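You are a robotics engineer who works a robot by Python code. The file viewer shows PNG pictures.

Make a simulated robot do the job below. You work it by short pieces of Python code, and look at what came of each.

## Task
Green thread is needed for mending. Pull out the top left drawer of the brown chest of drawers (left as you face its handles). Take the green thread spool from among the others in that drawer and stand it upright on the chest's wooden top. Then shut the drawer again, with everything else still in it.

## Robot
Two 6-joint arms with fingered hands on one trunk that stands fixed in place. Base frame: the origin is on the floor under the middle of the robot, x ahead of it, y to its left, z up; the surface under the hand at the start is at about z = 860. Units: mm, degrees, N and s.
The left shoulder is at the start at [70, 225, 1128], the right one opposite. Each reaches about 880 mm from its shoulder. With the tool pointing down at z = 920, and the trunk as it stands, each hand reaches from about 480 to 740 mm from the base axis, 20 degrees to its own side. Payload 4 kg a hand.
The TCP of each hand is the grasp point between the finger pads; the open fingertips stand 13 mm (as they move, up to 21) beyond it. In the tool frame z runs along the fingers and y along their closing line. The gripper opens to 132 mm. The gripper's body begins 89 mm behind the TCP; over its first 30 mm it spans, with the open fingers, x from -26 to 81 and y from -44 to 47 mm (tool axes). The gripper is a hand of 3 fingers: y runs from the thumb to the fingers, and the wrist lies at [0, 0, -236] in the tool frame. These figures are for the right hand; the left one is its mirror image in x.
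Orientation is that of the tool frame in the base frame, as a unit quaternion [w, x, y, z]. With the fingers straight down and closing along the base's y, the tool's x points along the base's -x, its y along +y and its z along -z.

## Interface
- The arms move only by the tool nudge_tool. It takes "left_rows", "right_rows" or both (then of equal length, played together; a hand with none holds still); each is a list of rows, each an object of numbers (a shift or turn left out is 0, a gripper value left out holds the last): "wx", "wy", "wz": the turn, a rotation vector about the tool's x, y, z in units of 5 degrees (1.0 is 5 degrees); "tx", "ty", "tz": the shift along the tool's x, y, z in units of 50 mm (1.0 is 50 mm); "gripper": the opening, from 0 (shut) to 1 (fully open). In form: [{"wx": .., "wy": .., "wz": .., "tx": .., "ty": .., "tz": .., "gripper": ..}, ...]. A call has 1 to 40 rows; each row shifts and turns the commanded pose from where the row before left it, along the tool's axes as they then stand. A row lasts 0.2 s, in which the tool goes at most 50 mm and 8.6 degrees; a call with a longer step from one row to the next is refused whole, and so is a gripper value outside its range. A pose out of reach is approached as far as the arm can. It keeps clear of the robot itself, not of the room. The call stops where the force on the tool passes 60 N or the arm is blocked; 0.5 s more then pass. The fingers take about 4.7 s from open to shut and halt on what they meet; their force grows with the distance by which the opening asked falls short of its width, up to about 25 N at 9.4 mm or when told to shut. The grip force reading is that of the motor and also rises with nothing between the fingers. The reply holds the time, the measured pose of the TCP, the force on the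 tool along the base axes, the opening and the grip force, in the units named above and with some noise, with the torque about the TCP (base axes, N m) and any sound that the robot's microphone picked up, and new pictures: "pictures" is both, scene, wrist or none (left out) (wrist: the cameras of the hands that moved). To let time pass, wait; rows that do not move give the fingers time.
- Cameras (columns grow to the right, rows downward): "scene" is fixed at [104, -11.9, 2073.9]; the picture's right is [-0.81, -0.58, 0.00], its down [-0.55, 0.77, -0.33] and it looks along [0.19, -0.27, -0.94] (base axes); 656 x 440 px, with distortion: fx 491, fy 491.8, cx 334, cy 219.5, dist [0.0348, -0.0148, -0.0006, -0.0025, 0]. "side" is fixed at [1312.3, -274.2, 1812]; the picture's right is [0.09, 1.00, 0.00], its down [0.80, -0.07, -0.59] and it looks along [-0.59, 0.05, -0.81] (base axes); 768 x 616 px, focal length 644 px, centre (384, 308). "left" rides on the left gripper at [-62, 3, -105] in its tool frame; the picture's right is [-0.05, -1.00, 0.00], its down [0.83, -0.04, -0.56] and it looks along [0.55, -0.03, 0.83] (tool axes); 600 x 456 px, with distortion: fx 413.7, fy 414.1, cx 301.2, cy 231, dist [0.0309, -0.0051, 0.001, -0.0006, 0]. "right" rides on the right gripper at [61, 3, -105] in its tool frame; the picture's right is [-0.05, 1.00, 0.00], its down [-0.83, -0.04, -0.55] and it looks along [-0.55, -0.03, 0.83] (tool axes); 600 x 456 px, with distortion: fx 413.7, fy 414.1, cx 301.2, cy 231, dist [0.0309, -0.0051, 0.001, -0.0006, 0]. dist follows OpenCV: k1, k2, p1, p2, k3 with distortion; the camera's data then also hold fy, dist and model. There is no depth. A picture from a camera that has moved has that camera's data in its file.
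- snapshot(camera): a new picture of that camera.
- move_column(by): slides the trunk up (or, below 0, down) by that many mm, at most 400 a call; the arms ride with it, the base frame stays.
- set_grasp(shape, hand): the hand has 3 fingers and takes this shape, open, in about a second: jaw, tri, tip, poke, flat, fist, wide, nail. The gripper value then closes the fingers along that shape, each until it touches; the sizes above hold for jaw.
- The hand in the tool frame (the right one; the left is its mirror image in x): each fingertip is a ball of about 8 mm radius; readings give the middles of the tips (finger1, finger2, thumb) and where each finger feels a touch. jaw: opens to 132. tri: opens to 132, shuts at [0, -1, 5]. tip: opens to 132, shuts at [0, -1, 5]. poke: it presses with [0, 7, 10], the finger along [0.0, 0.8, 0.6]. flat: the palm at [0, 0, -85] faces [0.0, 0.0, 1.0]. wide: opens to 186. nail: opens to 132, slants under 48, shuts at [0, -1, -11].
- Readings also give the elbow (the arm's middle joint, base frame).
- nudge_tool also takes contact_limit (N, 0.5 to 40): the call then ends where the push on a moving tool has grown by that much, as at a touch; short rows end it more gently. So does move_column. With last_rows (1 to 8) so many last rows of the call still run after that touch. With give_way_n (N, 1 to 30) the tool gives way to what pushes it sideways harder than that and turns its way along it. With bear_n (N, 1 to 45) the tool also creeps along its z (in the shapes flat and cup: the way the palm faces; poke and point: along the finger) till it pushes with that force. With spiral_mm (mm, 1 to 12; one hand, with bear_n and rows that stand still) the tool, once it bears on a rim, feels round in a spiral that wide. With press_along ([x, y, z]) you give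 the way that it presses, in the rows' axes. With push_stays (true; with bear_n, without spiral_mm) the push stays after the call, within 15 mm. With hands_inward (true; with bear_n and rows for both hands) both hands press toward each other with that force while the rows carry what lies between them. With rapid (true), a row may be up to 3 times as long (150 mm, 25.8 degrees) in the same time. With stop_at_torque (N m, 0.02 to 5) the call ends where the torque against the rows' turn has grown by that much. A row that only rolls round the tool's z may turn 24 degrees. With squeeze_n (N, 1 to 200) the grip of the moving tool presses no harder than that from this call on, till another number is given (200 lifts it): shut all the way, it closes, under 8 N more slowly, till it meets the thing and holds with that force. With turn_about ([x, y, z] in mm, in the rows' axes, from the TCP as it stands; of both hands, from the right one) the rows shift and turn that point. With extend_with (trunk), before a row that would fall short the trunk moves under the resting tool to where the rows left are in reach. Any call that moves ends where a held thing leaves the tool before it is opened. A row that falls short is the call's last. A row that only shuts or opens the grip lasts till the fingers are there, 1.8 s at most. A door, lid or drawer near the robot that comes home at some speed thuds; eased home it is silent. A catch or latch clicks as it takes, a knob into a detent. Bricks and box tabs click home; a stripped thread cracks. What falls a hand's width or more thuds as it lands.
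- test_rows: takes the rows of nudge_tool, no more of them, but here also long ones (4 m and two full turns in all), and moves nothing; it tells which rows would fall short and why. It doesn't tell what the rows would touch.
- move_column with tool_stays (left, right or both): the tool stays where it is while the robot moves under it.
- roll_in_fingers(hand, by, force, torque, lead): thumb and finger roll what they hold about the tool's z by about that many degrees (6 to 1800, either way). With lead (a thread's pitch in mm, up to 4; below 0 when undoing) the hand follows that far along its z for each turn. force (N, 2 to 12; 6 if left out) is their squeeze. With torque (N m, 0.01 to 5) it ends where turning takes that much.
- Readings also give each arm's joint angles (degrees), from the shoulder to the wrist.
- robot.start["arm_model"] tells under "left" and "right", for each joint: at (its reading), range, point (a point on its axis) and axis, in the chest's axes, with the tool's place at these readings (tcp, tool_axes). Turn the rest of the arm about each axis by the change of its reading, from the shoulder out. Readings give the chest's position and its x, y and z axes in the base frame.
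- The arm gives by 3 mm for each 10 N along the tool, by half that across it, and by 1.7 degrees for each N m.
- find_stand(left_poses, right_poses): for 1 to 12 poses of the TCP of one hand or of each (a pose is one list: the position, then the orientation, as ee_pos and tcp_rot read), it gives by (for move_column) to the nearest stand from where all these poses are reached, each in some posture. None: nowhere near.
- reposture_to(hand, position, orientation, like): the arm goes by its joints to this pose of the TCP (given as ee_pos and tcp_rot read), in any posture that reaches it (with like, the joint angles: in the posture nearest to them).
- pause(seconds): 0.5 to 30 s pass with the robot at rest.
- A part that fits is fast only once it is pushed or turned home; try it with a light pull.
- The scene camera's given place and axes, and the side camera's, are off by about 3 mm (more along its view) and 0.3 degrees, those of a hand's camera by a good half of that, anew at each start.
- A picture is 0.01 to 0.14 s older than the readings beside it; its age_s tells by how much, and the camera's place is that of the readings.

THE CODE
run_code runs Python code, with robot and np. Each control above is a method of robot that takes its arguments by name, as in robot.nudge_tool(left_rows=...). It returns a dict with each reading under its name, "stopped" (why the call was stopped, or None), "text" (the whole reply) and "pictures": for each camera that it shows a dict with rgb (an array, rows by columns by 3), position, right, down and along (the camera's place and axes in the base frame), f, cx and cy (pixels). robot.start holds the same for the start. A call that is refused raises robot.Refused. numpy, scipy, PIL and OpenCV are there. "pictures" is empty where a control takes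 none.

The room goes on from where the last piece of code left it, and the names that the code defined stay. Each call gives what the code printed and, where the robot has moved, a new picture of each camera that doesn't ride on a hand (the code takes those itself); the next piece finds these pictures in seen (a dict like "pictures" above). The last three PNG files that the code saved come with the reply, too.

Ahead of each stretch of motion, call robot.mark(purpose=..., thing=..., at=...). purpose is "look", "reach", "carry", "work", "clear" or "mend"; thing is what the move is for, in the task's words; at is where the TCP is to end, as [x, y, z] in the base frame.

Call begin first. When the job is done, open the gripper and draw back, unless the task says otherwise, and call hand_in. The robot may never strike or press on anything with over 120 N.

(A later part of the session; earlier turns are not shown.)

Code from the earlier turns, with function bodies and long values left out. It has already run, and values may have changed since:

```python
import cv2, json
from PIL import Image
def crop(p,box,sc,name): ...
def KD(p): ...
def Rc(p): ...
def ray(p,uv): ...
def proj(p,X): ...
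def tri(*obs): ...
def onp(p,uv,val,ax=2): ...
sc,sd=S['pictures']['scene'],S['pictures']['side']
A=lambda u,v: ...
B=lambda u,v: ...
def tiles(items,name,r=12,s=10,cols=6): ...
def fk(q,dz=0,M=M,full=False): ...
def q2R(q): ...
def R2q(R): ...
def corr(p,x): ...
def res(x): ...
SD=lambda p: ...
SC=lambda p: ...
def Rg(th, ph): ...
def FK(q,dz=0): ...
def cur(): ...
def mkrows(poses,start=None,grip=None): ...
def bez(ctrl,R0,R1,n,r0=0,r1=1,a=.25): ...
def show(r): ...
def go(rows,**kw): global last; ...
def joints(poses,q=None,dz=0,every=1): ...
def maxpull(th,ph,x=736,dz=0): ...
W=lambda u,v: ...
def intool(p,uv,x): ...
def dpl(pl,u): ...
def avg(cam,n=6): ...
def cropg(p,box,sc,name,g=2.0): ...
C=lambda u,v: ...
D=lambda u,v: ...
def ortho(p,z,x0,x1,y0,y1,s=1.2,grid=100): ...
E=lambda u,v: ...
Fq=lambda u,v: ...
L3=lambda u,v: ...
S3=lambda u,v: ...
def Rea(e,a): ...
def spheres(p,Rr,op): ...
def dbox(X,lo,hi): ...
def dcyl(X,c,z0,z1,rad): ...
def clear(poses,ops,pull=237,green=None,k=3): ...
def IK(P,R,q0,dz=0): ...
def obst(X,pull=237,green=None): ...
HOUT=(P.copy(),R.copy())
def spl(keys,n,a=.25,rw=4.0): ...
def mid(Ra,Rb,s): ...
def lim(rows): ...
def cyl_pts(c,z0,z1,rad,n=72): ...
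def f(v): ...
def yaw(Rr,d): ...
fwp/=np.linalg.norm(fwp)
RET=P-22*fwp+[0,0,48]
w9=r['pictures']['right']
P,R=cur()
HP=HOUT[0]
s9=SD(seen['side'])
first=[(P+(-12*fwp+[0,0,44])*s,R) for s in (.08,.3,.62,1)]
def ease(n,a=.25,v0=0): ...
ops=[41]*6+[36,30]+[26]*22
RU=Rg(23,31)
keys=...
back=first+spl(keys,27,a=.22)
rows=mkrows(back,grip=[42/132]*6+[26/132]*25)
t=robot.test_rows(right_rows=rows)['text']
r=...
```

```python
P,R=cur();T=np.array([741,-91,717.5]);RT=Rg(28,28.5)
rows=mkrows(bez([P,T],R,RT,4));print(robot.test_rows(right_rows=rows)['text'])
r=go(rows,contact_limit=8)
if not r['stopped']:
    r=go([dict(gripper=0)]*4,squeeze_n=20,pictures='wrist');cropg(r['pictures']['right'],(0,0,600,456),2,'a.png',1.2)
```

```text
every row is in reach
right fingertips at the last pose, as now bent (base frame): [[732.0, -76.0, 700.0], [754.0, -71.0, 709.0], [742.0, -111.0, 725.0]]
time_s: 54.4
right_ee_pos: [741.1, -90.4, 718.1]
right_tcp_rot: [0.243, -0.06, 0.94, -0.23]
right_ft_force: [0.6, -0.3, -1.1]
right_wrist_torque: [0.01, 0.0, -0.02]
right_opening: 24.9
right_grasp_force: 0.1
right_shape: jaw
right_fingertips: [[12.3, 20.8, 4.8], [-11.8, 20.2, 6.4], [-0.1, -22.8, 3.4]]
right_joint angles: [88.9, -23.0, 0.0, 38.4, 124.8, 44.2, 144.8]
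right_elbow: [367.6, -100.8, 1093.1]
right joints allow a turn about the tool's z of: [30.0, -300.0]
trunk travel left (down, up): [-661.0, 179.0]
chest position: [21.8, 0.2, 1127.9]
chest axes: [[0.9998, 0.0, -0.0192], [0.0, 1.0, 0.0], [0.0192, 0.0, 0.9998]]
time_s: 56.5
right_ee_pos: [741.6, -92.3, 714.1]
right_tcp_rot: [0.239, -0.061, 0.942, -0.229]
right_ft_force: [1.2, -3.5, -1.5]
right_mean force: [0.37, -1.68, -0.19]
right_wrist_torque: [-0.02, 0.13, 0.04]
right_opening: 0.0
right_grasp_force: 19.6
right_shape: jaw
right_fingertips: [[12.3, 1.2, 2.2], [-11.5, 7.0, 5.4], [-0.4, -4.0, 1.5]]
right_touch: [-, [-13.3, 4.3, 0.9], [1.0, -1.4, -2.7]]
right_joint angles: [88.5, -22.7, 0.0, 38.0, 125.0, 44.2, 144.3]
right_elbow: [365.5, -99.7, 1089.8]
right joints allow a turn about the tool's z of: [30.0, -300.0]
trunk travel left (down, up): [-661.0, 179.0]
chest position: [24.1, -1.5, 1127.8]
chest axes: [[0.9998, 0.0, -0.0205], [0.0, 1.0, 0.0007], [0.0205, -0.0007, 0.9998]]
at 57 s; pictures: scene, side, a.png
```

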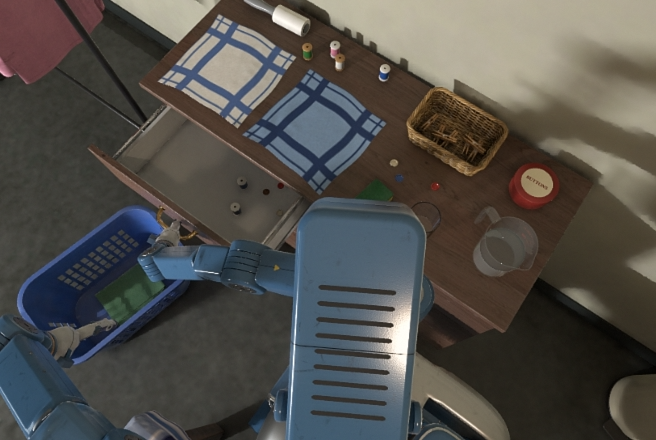

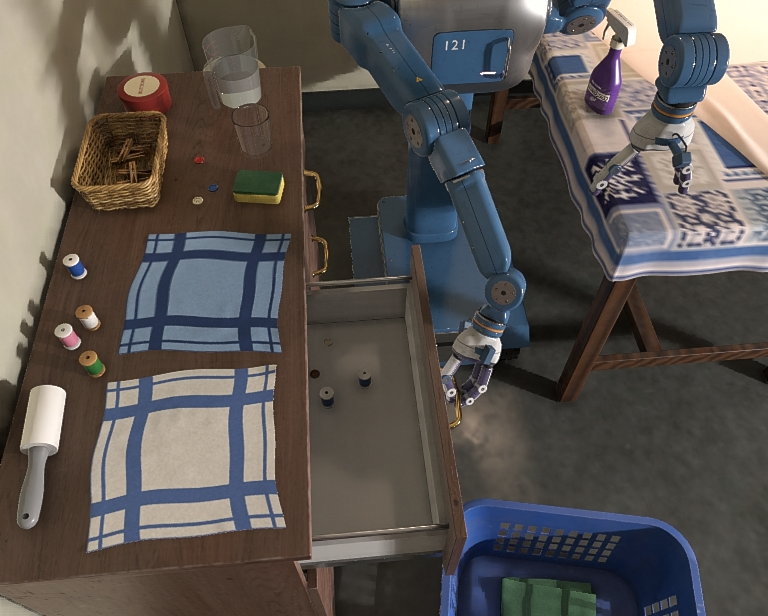

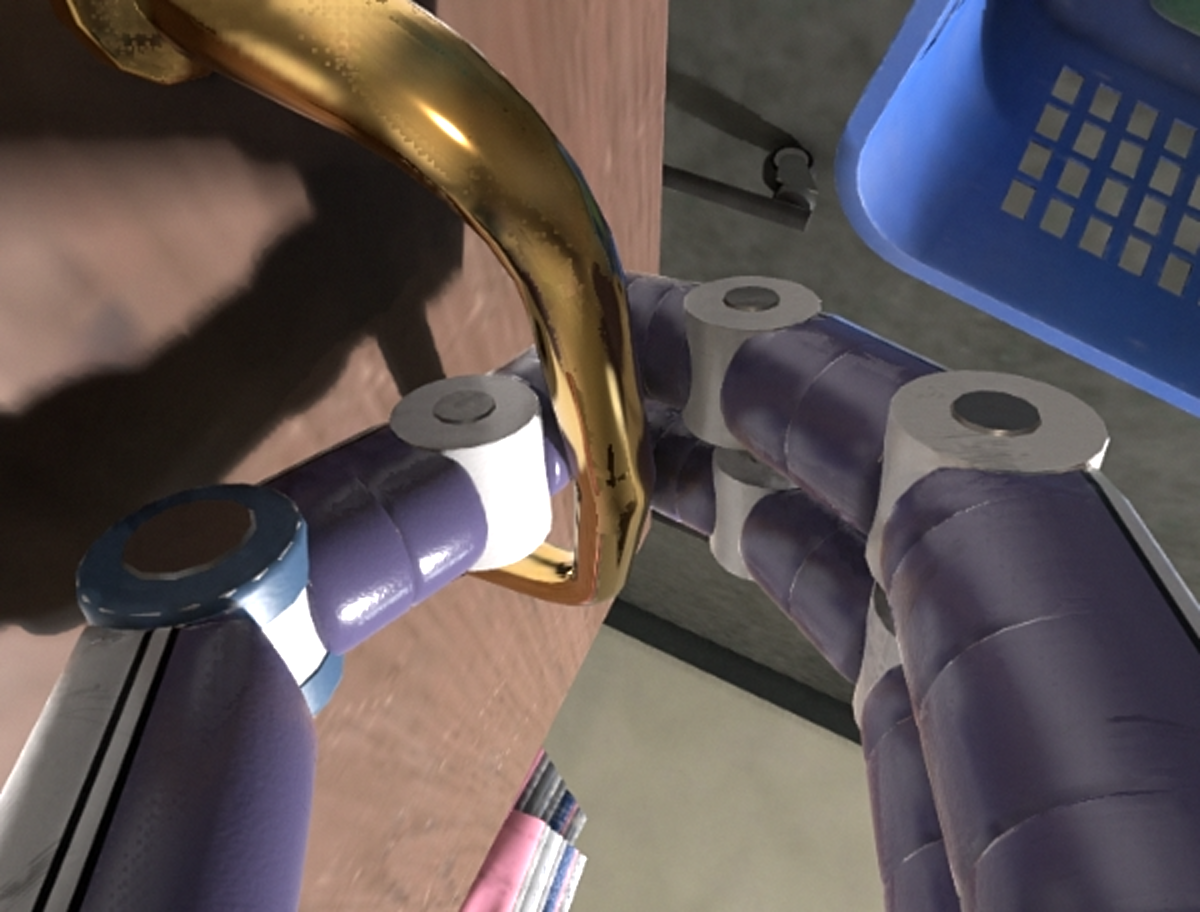

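```python
P,R=cur();Rc_=q2R([0.242,-0.06,0.94,-0.23])
robot.mark(purpose='work',thing='top left drawer',at=[741,-337,716])
r=go(mkrows(bez([P,P+[0,-218,0]],Rc_,Rc_,20,a=.3),start=(P,Rc_)),pictures='wrist');cropg(r['pictures']['right'],(0,0,600,456),2,'a.png',1.2)
if not r['stopped'] and np.linalg.norm(r['right_ft_force'])<15:
    P,R=cur()
    r=go(mkrows([(P+[0,-d,0],R) for d in (3,7,11,15,18,20,22,24,26,28,30,32,34,36,38,40)]),contact_limit=8,pictures='wrist');cropg(r['pictures']['right'],(0,0,600,456),2,'b.png',1.2)
```

```text
time_s: 60.8
right_ee_pos: [740.8, -308.0, 713.5]
right_tcp_rot: [0.24, -0.064, 0.941, -0.229]
right_ft_force: [-1.5, 3.4, -4.4]
right_wrist_torque: [-0.16, 0.07, 0.06]
right_opening: 0.0
right_grasp_force: 20.9
right_shape: jaw
right_fingertips: [[11.9, 1.8, 3.2], [-11.5, 7.0, 5.4], [-0.5, -0.2, 1.0]]
right_touch: [-, [-12.2, 9.1, -2.8], -]
right_joint angles: [98.6, -1.3, 0.0, 61.6, 100.5, 24.5, 155.2]
right_elbow: [393.8, -215.6, 1148.2]
right joints allow a turn about the tool's z of: [20.0, -320.0]
trunk travel left (down, up): [-661.0, 179.0]
chest position: [22.5, -0.2, 1127.4]
chest axes: [[0.9998, 0.0, -0.0208], [0.0, 1.0, 0.0001], [0.0208, -0.0001, 0.9998]]
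time_s: 63.0
right_ee_pos: [739.7, -336.0, 711.7]
right_tcp_rot: [0.236, -0.062, 0.942, -0.231]
right_ft_force: [1.7, -7.3, -0.2]
right_wrist_torque: [0.03, 0.07, 0.01]
right_opening: 0.0
right_grasp_force: 19.5
right_shape: jaw
right_fingertips: [[11.5, 3.1, 2.4], [-11.5, 4.5, 4.8], [-0.4, -1.1, 1.5]]
right_touch: [-, [-10.6, 2.7, 0.3], -]
right_joint angles: [98.0, 1.6, 0.0, 60.6, 100.1, 23.6, 153.0]
right_elbow: [392.2, -232.6, 1142.3]
right joints allow a turn about the tool's z of: [20.0, -320.0]
trunk travel left (down, up): [-661.0, 179.0]
chest position: [24.1, -1.0, 1128.0]
chest axes: [[0.9998, 0.0, -0.0204], [0.0, 1.0, 0.0013], [0.0204, -0.0013, 0.9998]]
stopped in row 8 (right hand): the force on the tool changed by as much as was asked; the commanded pose now lies on the row's line, as far along as the tool got
at 63 s; pictures: scene, side, a.png, b.png
```

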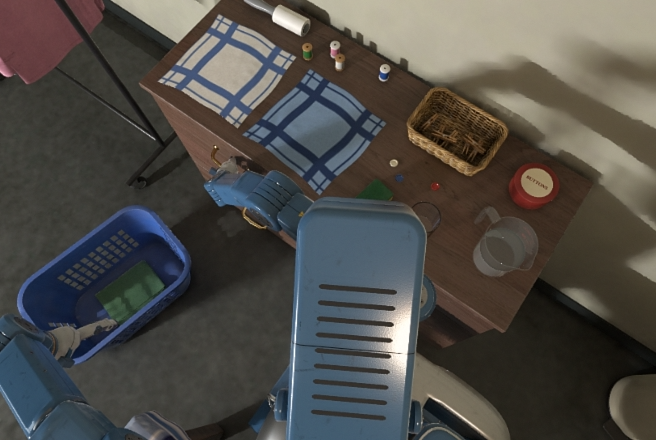

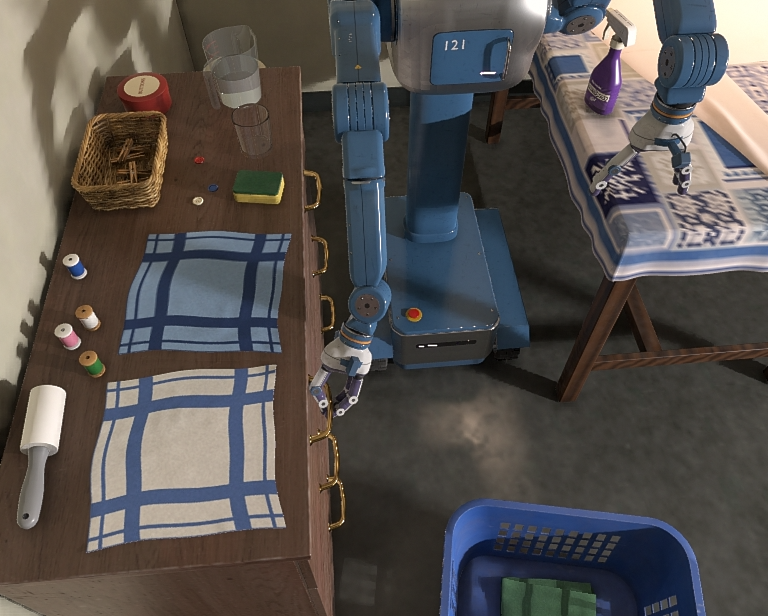

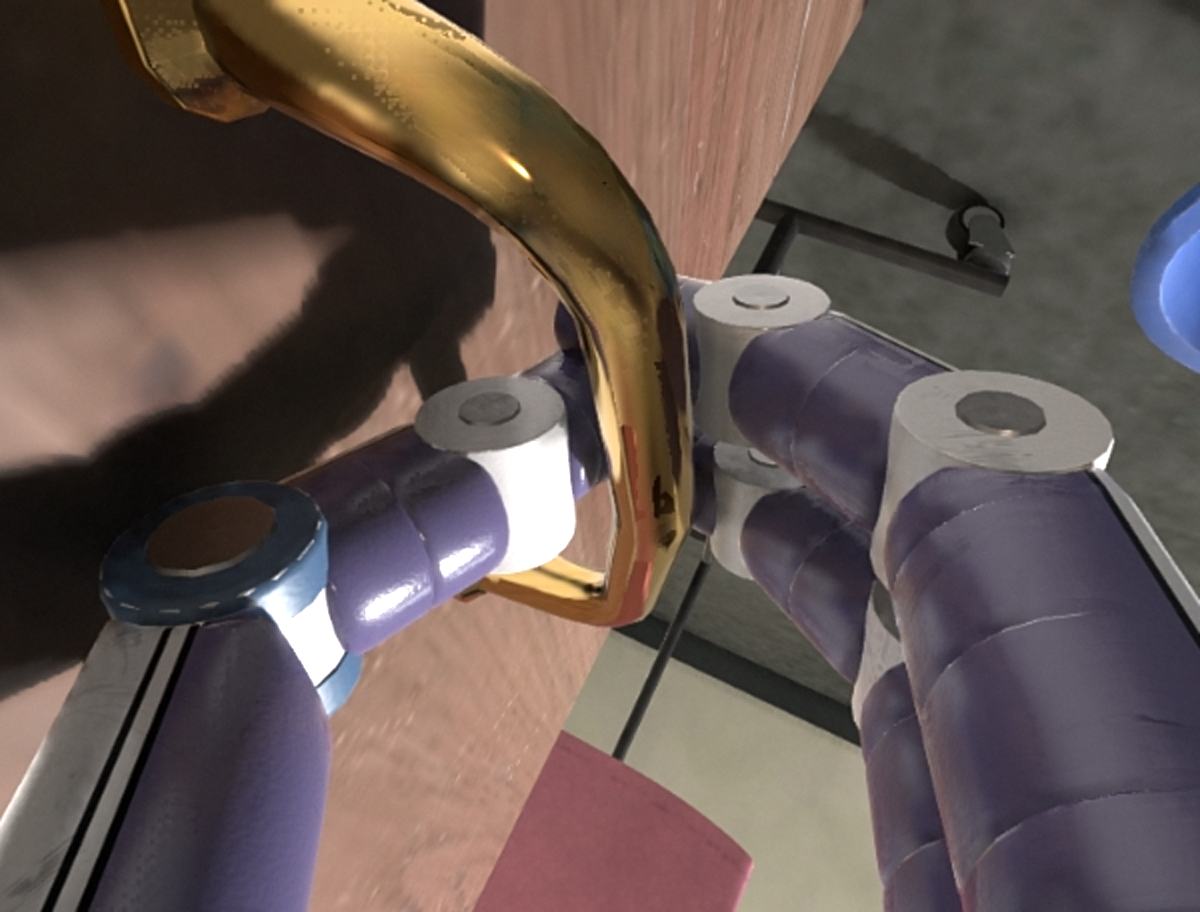

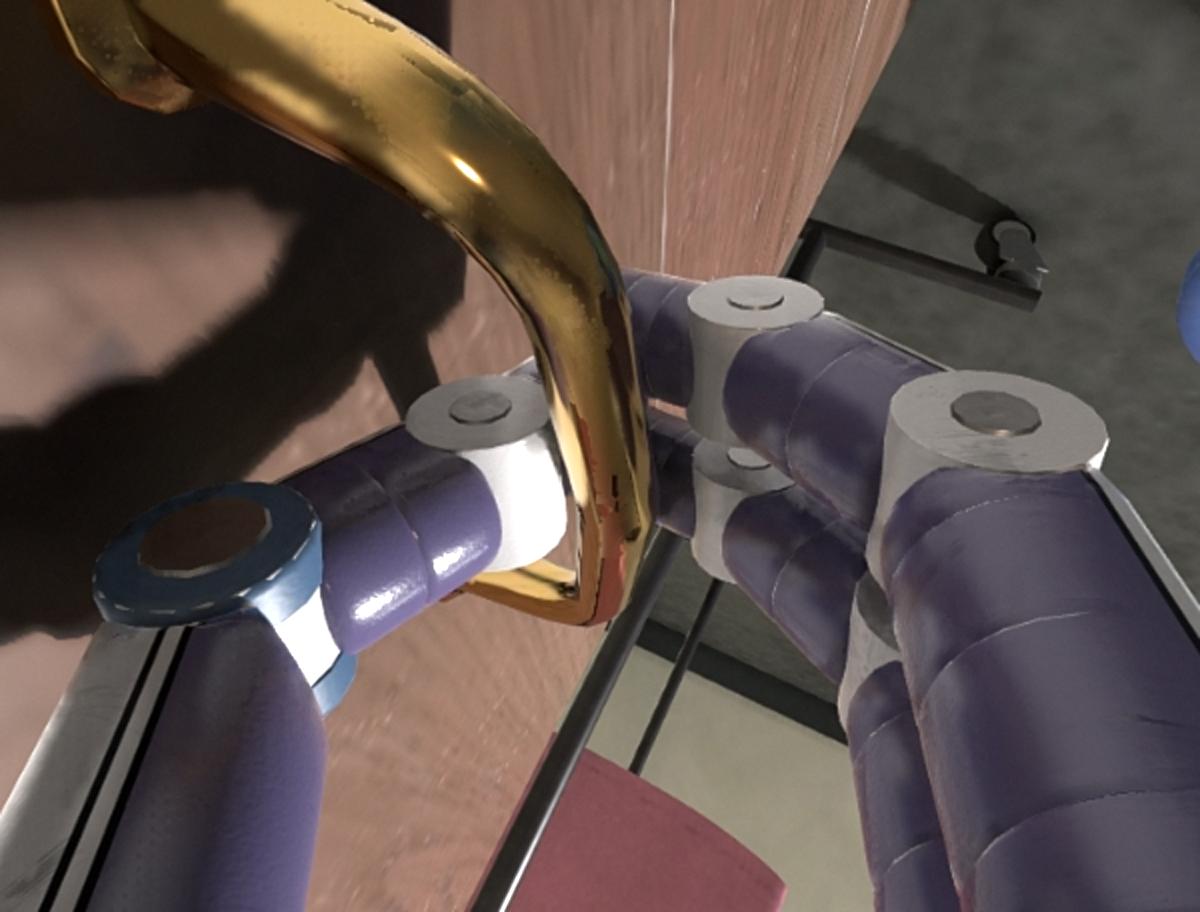

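```python
sN=avg('side',4)
def shift(a,b,box):
    f=lambda p:(p['rgb'][box[1]:box[3],box[0]:box[2]].astype(np.float32)@np.array([.5,.5,-1],np.float32)).clip(20,None)
    wm=np.eye(2,3,dtype=np.float32);_,wm=cv2.findTransformECC(f(a),f(b),wm,cv2.MOTION_TRANSLATION,(3,100,1e-6),None,1);return wm[:,2]
print('top handle px',shift(sd,sN,(312,420,334,444)),'third handle px',shift(sd,sN,(330,495,352,532)))
g=lambda p:np.array(Image.fromarray(p['rgb']).crop((300,400,350,470)).resize((600,840),Image.BICUBIC))
Image.fromarray(np.hstack([g(sd),g(sN)])).save('a.png')
P,R=cur()
rel=[(P+np.array([0,8,.5])*s,R) for s in (.05,.25,.5,.75,1)]
END=np.array([735,-235,830.]);RE=Rg(28,22)
up=spl([rel[-1],(P+[-2,13,22],R),(P+[-5,45,70],Rg(28,25)),(END,RE)],11)
clear(rel+up,[2,8,14,20,26]+[26]*5+[32,38,44,50,56,132],pull=0,k=2);joints(rel+up,None,0,3)
print(robot.test_rows(right_rows=mkrows(rel+up))['text'])
```

```text
top handle px [0.68 0.28] third handle px [-0.05  0.03]
0 [ 740. -336.  712.] 2 handle/fing:-1 front/thumb:1
1 [ 740. -334.  712.] 8 front/thumb:1 handle/thumb:2
2 [ 740. -332.  712.] 14 front/thumb:1 handle/thumb:2
3 [ 740. -330.  712.] 20 front/thumb:2 handle/thumb:3
4 [ 740. -328.  712.] 26 front/thumb:2 handle/thumb:3
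5 [ 739. -327.  716.] 26 handle/thumb:3 front/thumb:3
6 [ 738. -325.  726.] 26 front/thumb:5 handle/thumb:5
7 [ 737. -320.  742.] 26 front/thumb:11 handle/fing:14
8 [ 736. -310.  758.] 26 top/thumb:14 front/thumb:21
9 [ 735. -299.  772.] 26 top/thumb:22 front/thumb:32
10 [ 735. -287.  786.] 32 top/thumb:33 front/thumb:44
11 [ 735. -274.  800.] 38 top/thumb:45 front/thumb:57
12 [ 735. -260.  812.] 44 top/thumb:58 front/thumb:70
13 [ 735. -246.  822.] 50 top/thumb:71 front/thumb:83
14 [ 735. -238.  828.] 56 top/thumb:77 front/thumb:90
15 [ 735. -235.  830.] 132 top/thumb:48 front/thumb:63
0 [ 740. -336.  712.] [ 98.   2.   0.  61. 100.  24. 153.] 0.0
3 [ 740. -330.  712.] [ 98.   1.   0.  61. 101.  24. 153.] 0.0
6 [ 738. -325.  726.] [101.   0.   0.  63. 101.  24. 154.] 0.0
9 [ 735. -299.  772.] [108.  -3.   0.  67. 113.  28. 145.] 0.0
12 [ 735. -260.  812.] [112.  -8.   0.  67. 128.  34. 134.] 0.0
15 [ 735. -235.  830.] [113. -11.   0.  65. 134.  37. 130.] 0.0
every row is in reach
right fingertips at the last pose, as now bent (base frame): [[722.0, -233.0, 826.0], [745.0, -228.0, 831.0], [733.0, -234.0, 832.0]]
at 63 s; pictures: scene, side, a.png
```

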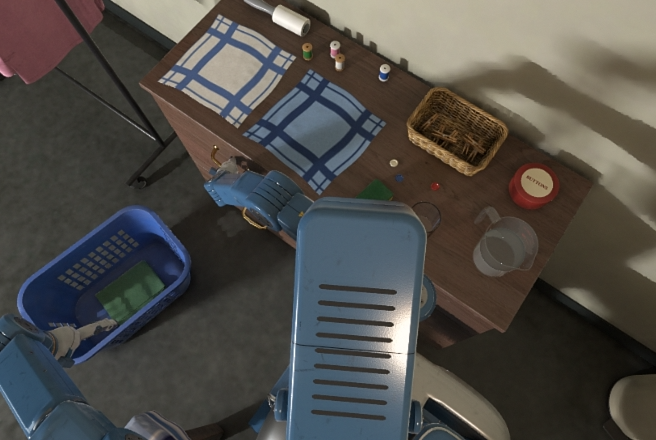

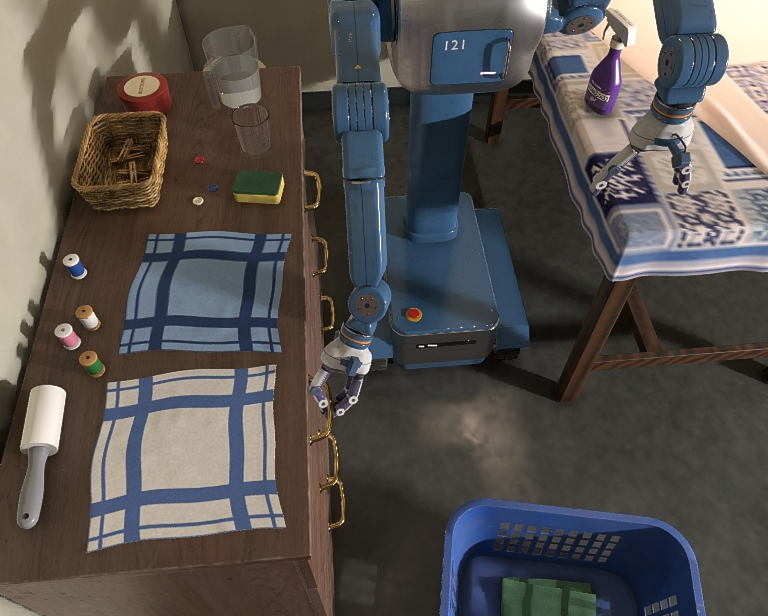

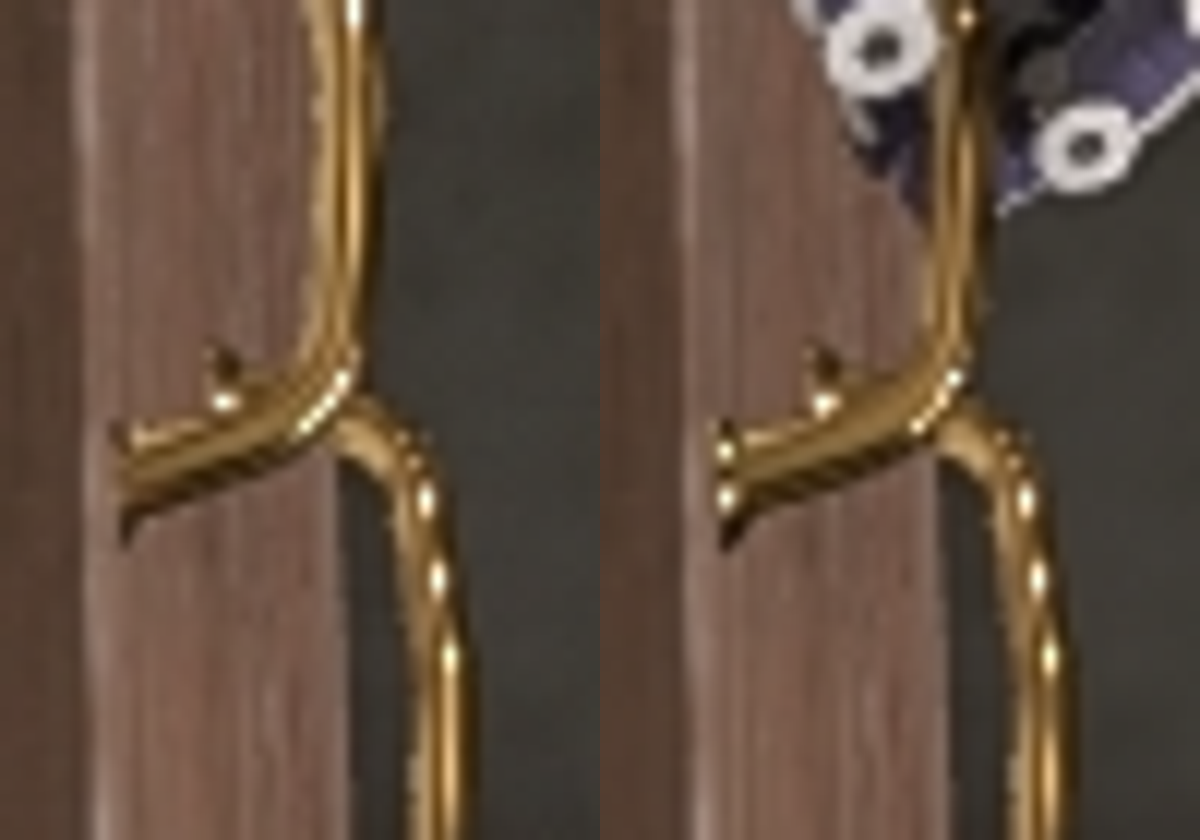

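```python
rel=[(P+np.array([0,5.5,0])*s,R) for s in (0.04,.15,.45,.75,1)]
up=spl([rel[-1],(P+[-2,10,22],R),(P+[-5,42,70],Rg(28,25)),(END,RE)],15)
robot.mark(purpose='clear',thing='top left drawer handle',at=END.tolist())
rows=mkrows(rel+up,grip=[26/132]*10+[1.0]*10)
r=go(rows,squeeze_n=200,pictures='wrist');cropg(r['pictures']['right'],(0,0,600,456),2,'b.png',1.2)
```

```text
time_s: 68.9
right_ee_pos: [733.0, -230.9, 833.4]
right_tcp_rot: [0.192, -0.049, 0.952, -0.235]
right_ft_force: [1.0, 0.0, 0.4]
right_wrist_torque: [0.04, 0.07, -0.01]
right_opening: 131.8
right_grasp_force: 0.0
right_shape: jaw
right_fingertips: [[12.6, 74.9, 4.5], [-12.6, 74.1, 4.6], [-0.3, -73.8, 4.0]]
right_joint angles: [114.6, -11.8, 0.0, 67.1, 133.4, 36.0, 131.9]
right_elbow: [370.8, -158.4, 1231.0]
right joints allow a turn about the tool's z of: [40.0, -300.0]
trunk travel left (down, up): [-661.0, 179.0]
chest position: [20.7, -1.0, 1126.8]
chest axes: [[0.9998, 0.0, -0.0192], [0.0, 1.0, 0.0], [0.0192, 0.0, 0.9998]]
heard: click
at 69 s; pictures: scene, side, b.png
```

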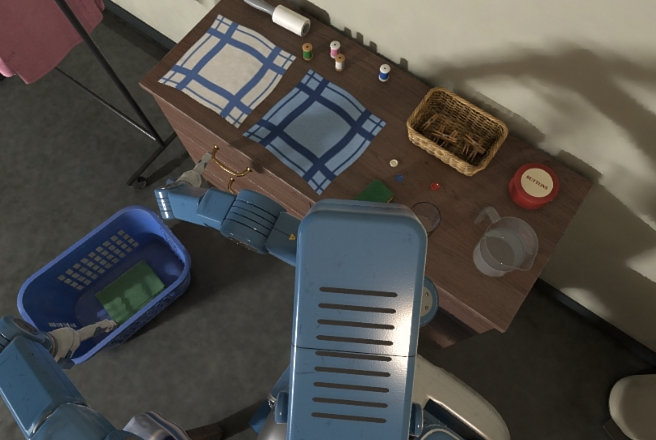

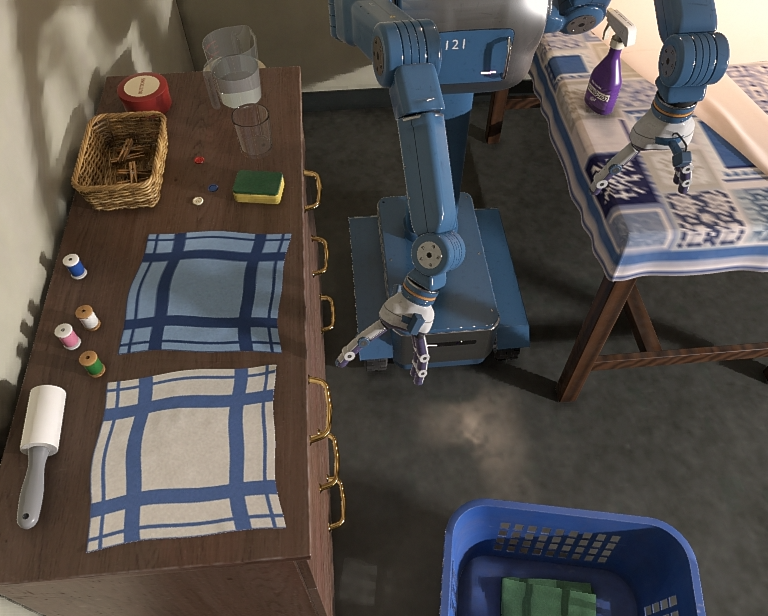

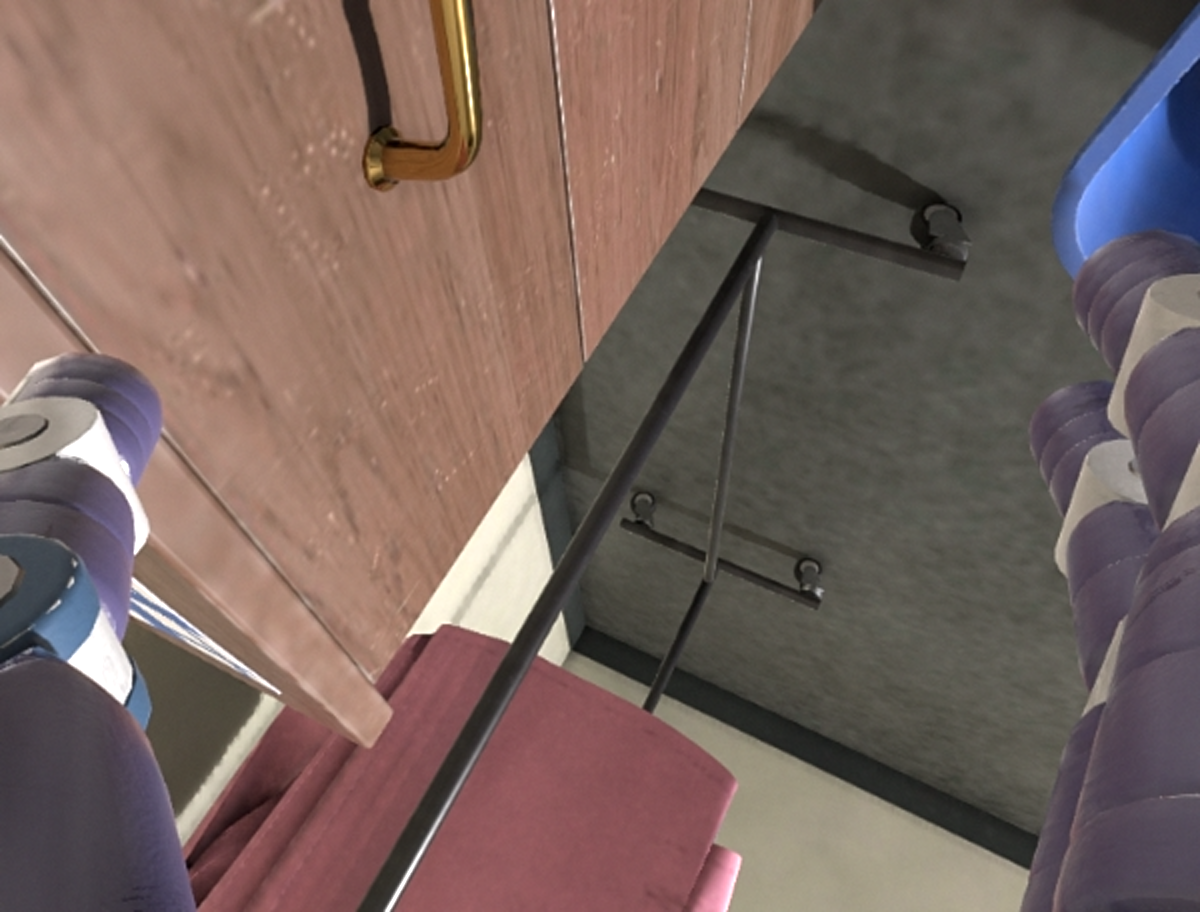

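```python
sN=avg('side',4);cN=avg('scene',4)
print('top handle px',shift(sd,sN,(312,420,334,444)))
Image.fromarray(np.hstack([g(sd),g(sN)])).save('a.png')
cropg(sN,(40,290,160,400),8,'b.png',1.3)
d1=np.abs(sN['rgb'].astype(int)-sd['rgb']).max(2);d2=np.abs(cN['rgb'].astype(int)-sc['rgb']).max(2)
Image.fromarray(np.clip(np.hstack([d1,np.pad(d2,((0,176),(0,0)))])*3,0,255).astype(np.uint8)).save('c.png')
```

```text
top handle px [0.06 0.12]
at 69 s; pictures: a.png, b.png, c.png
```

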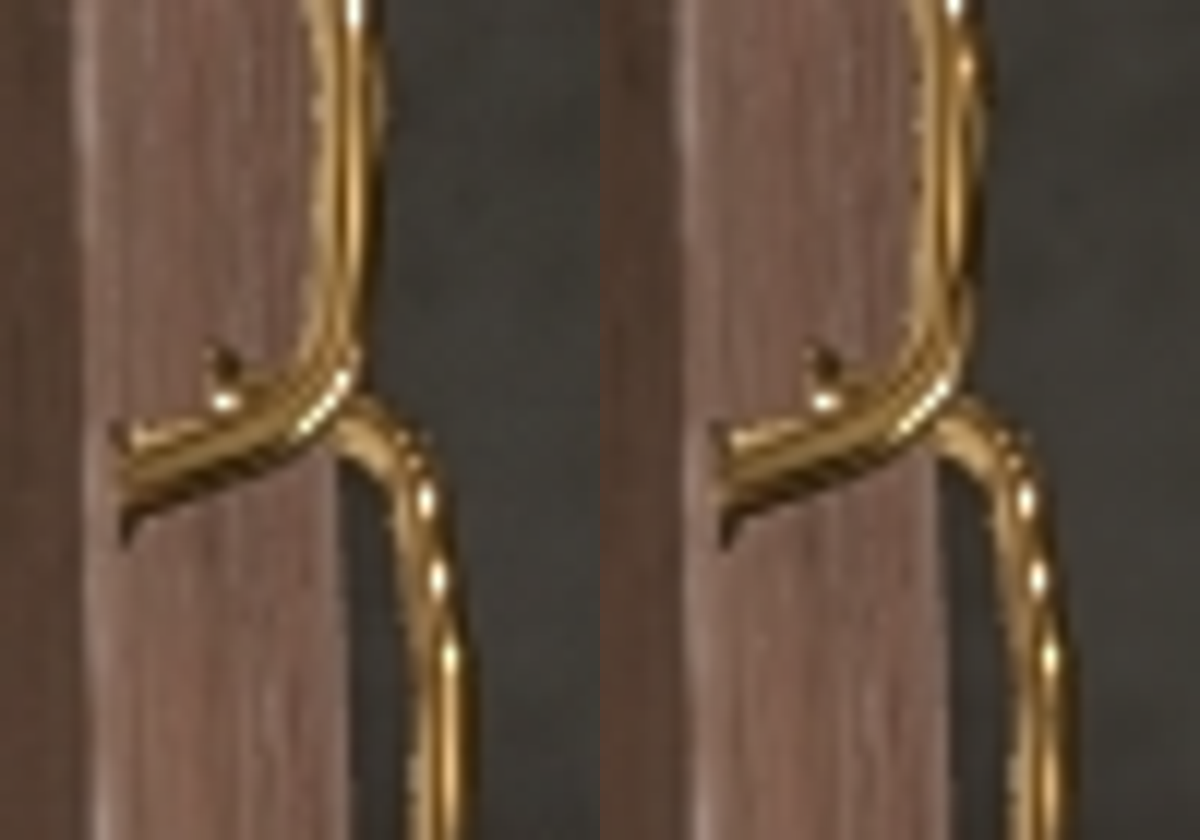

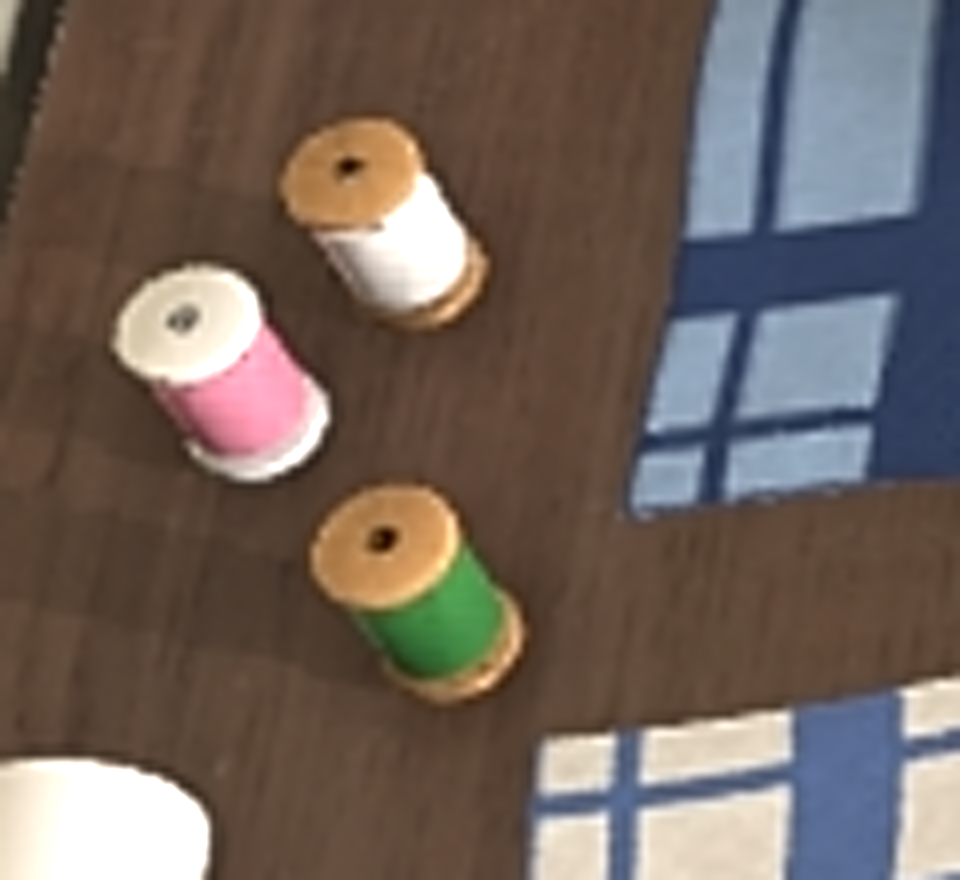

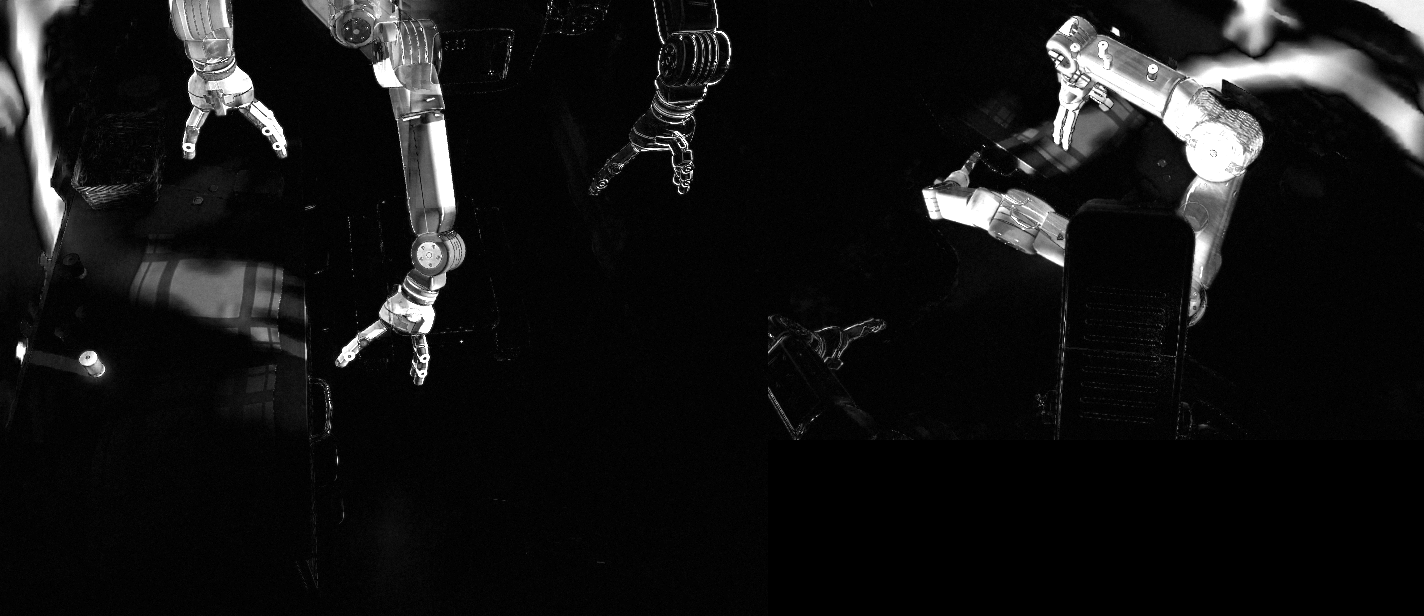

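Request:
hand_in()

```text
Handed in.
```

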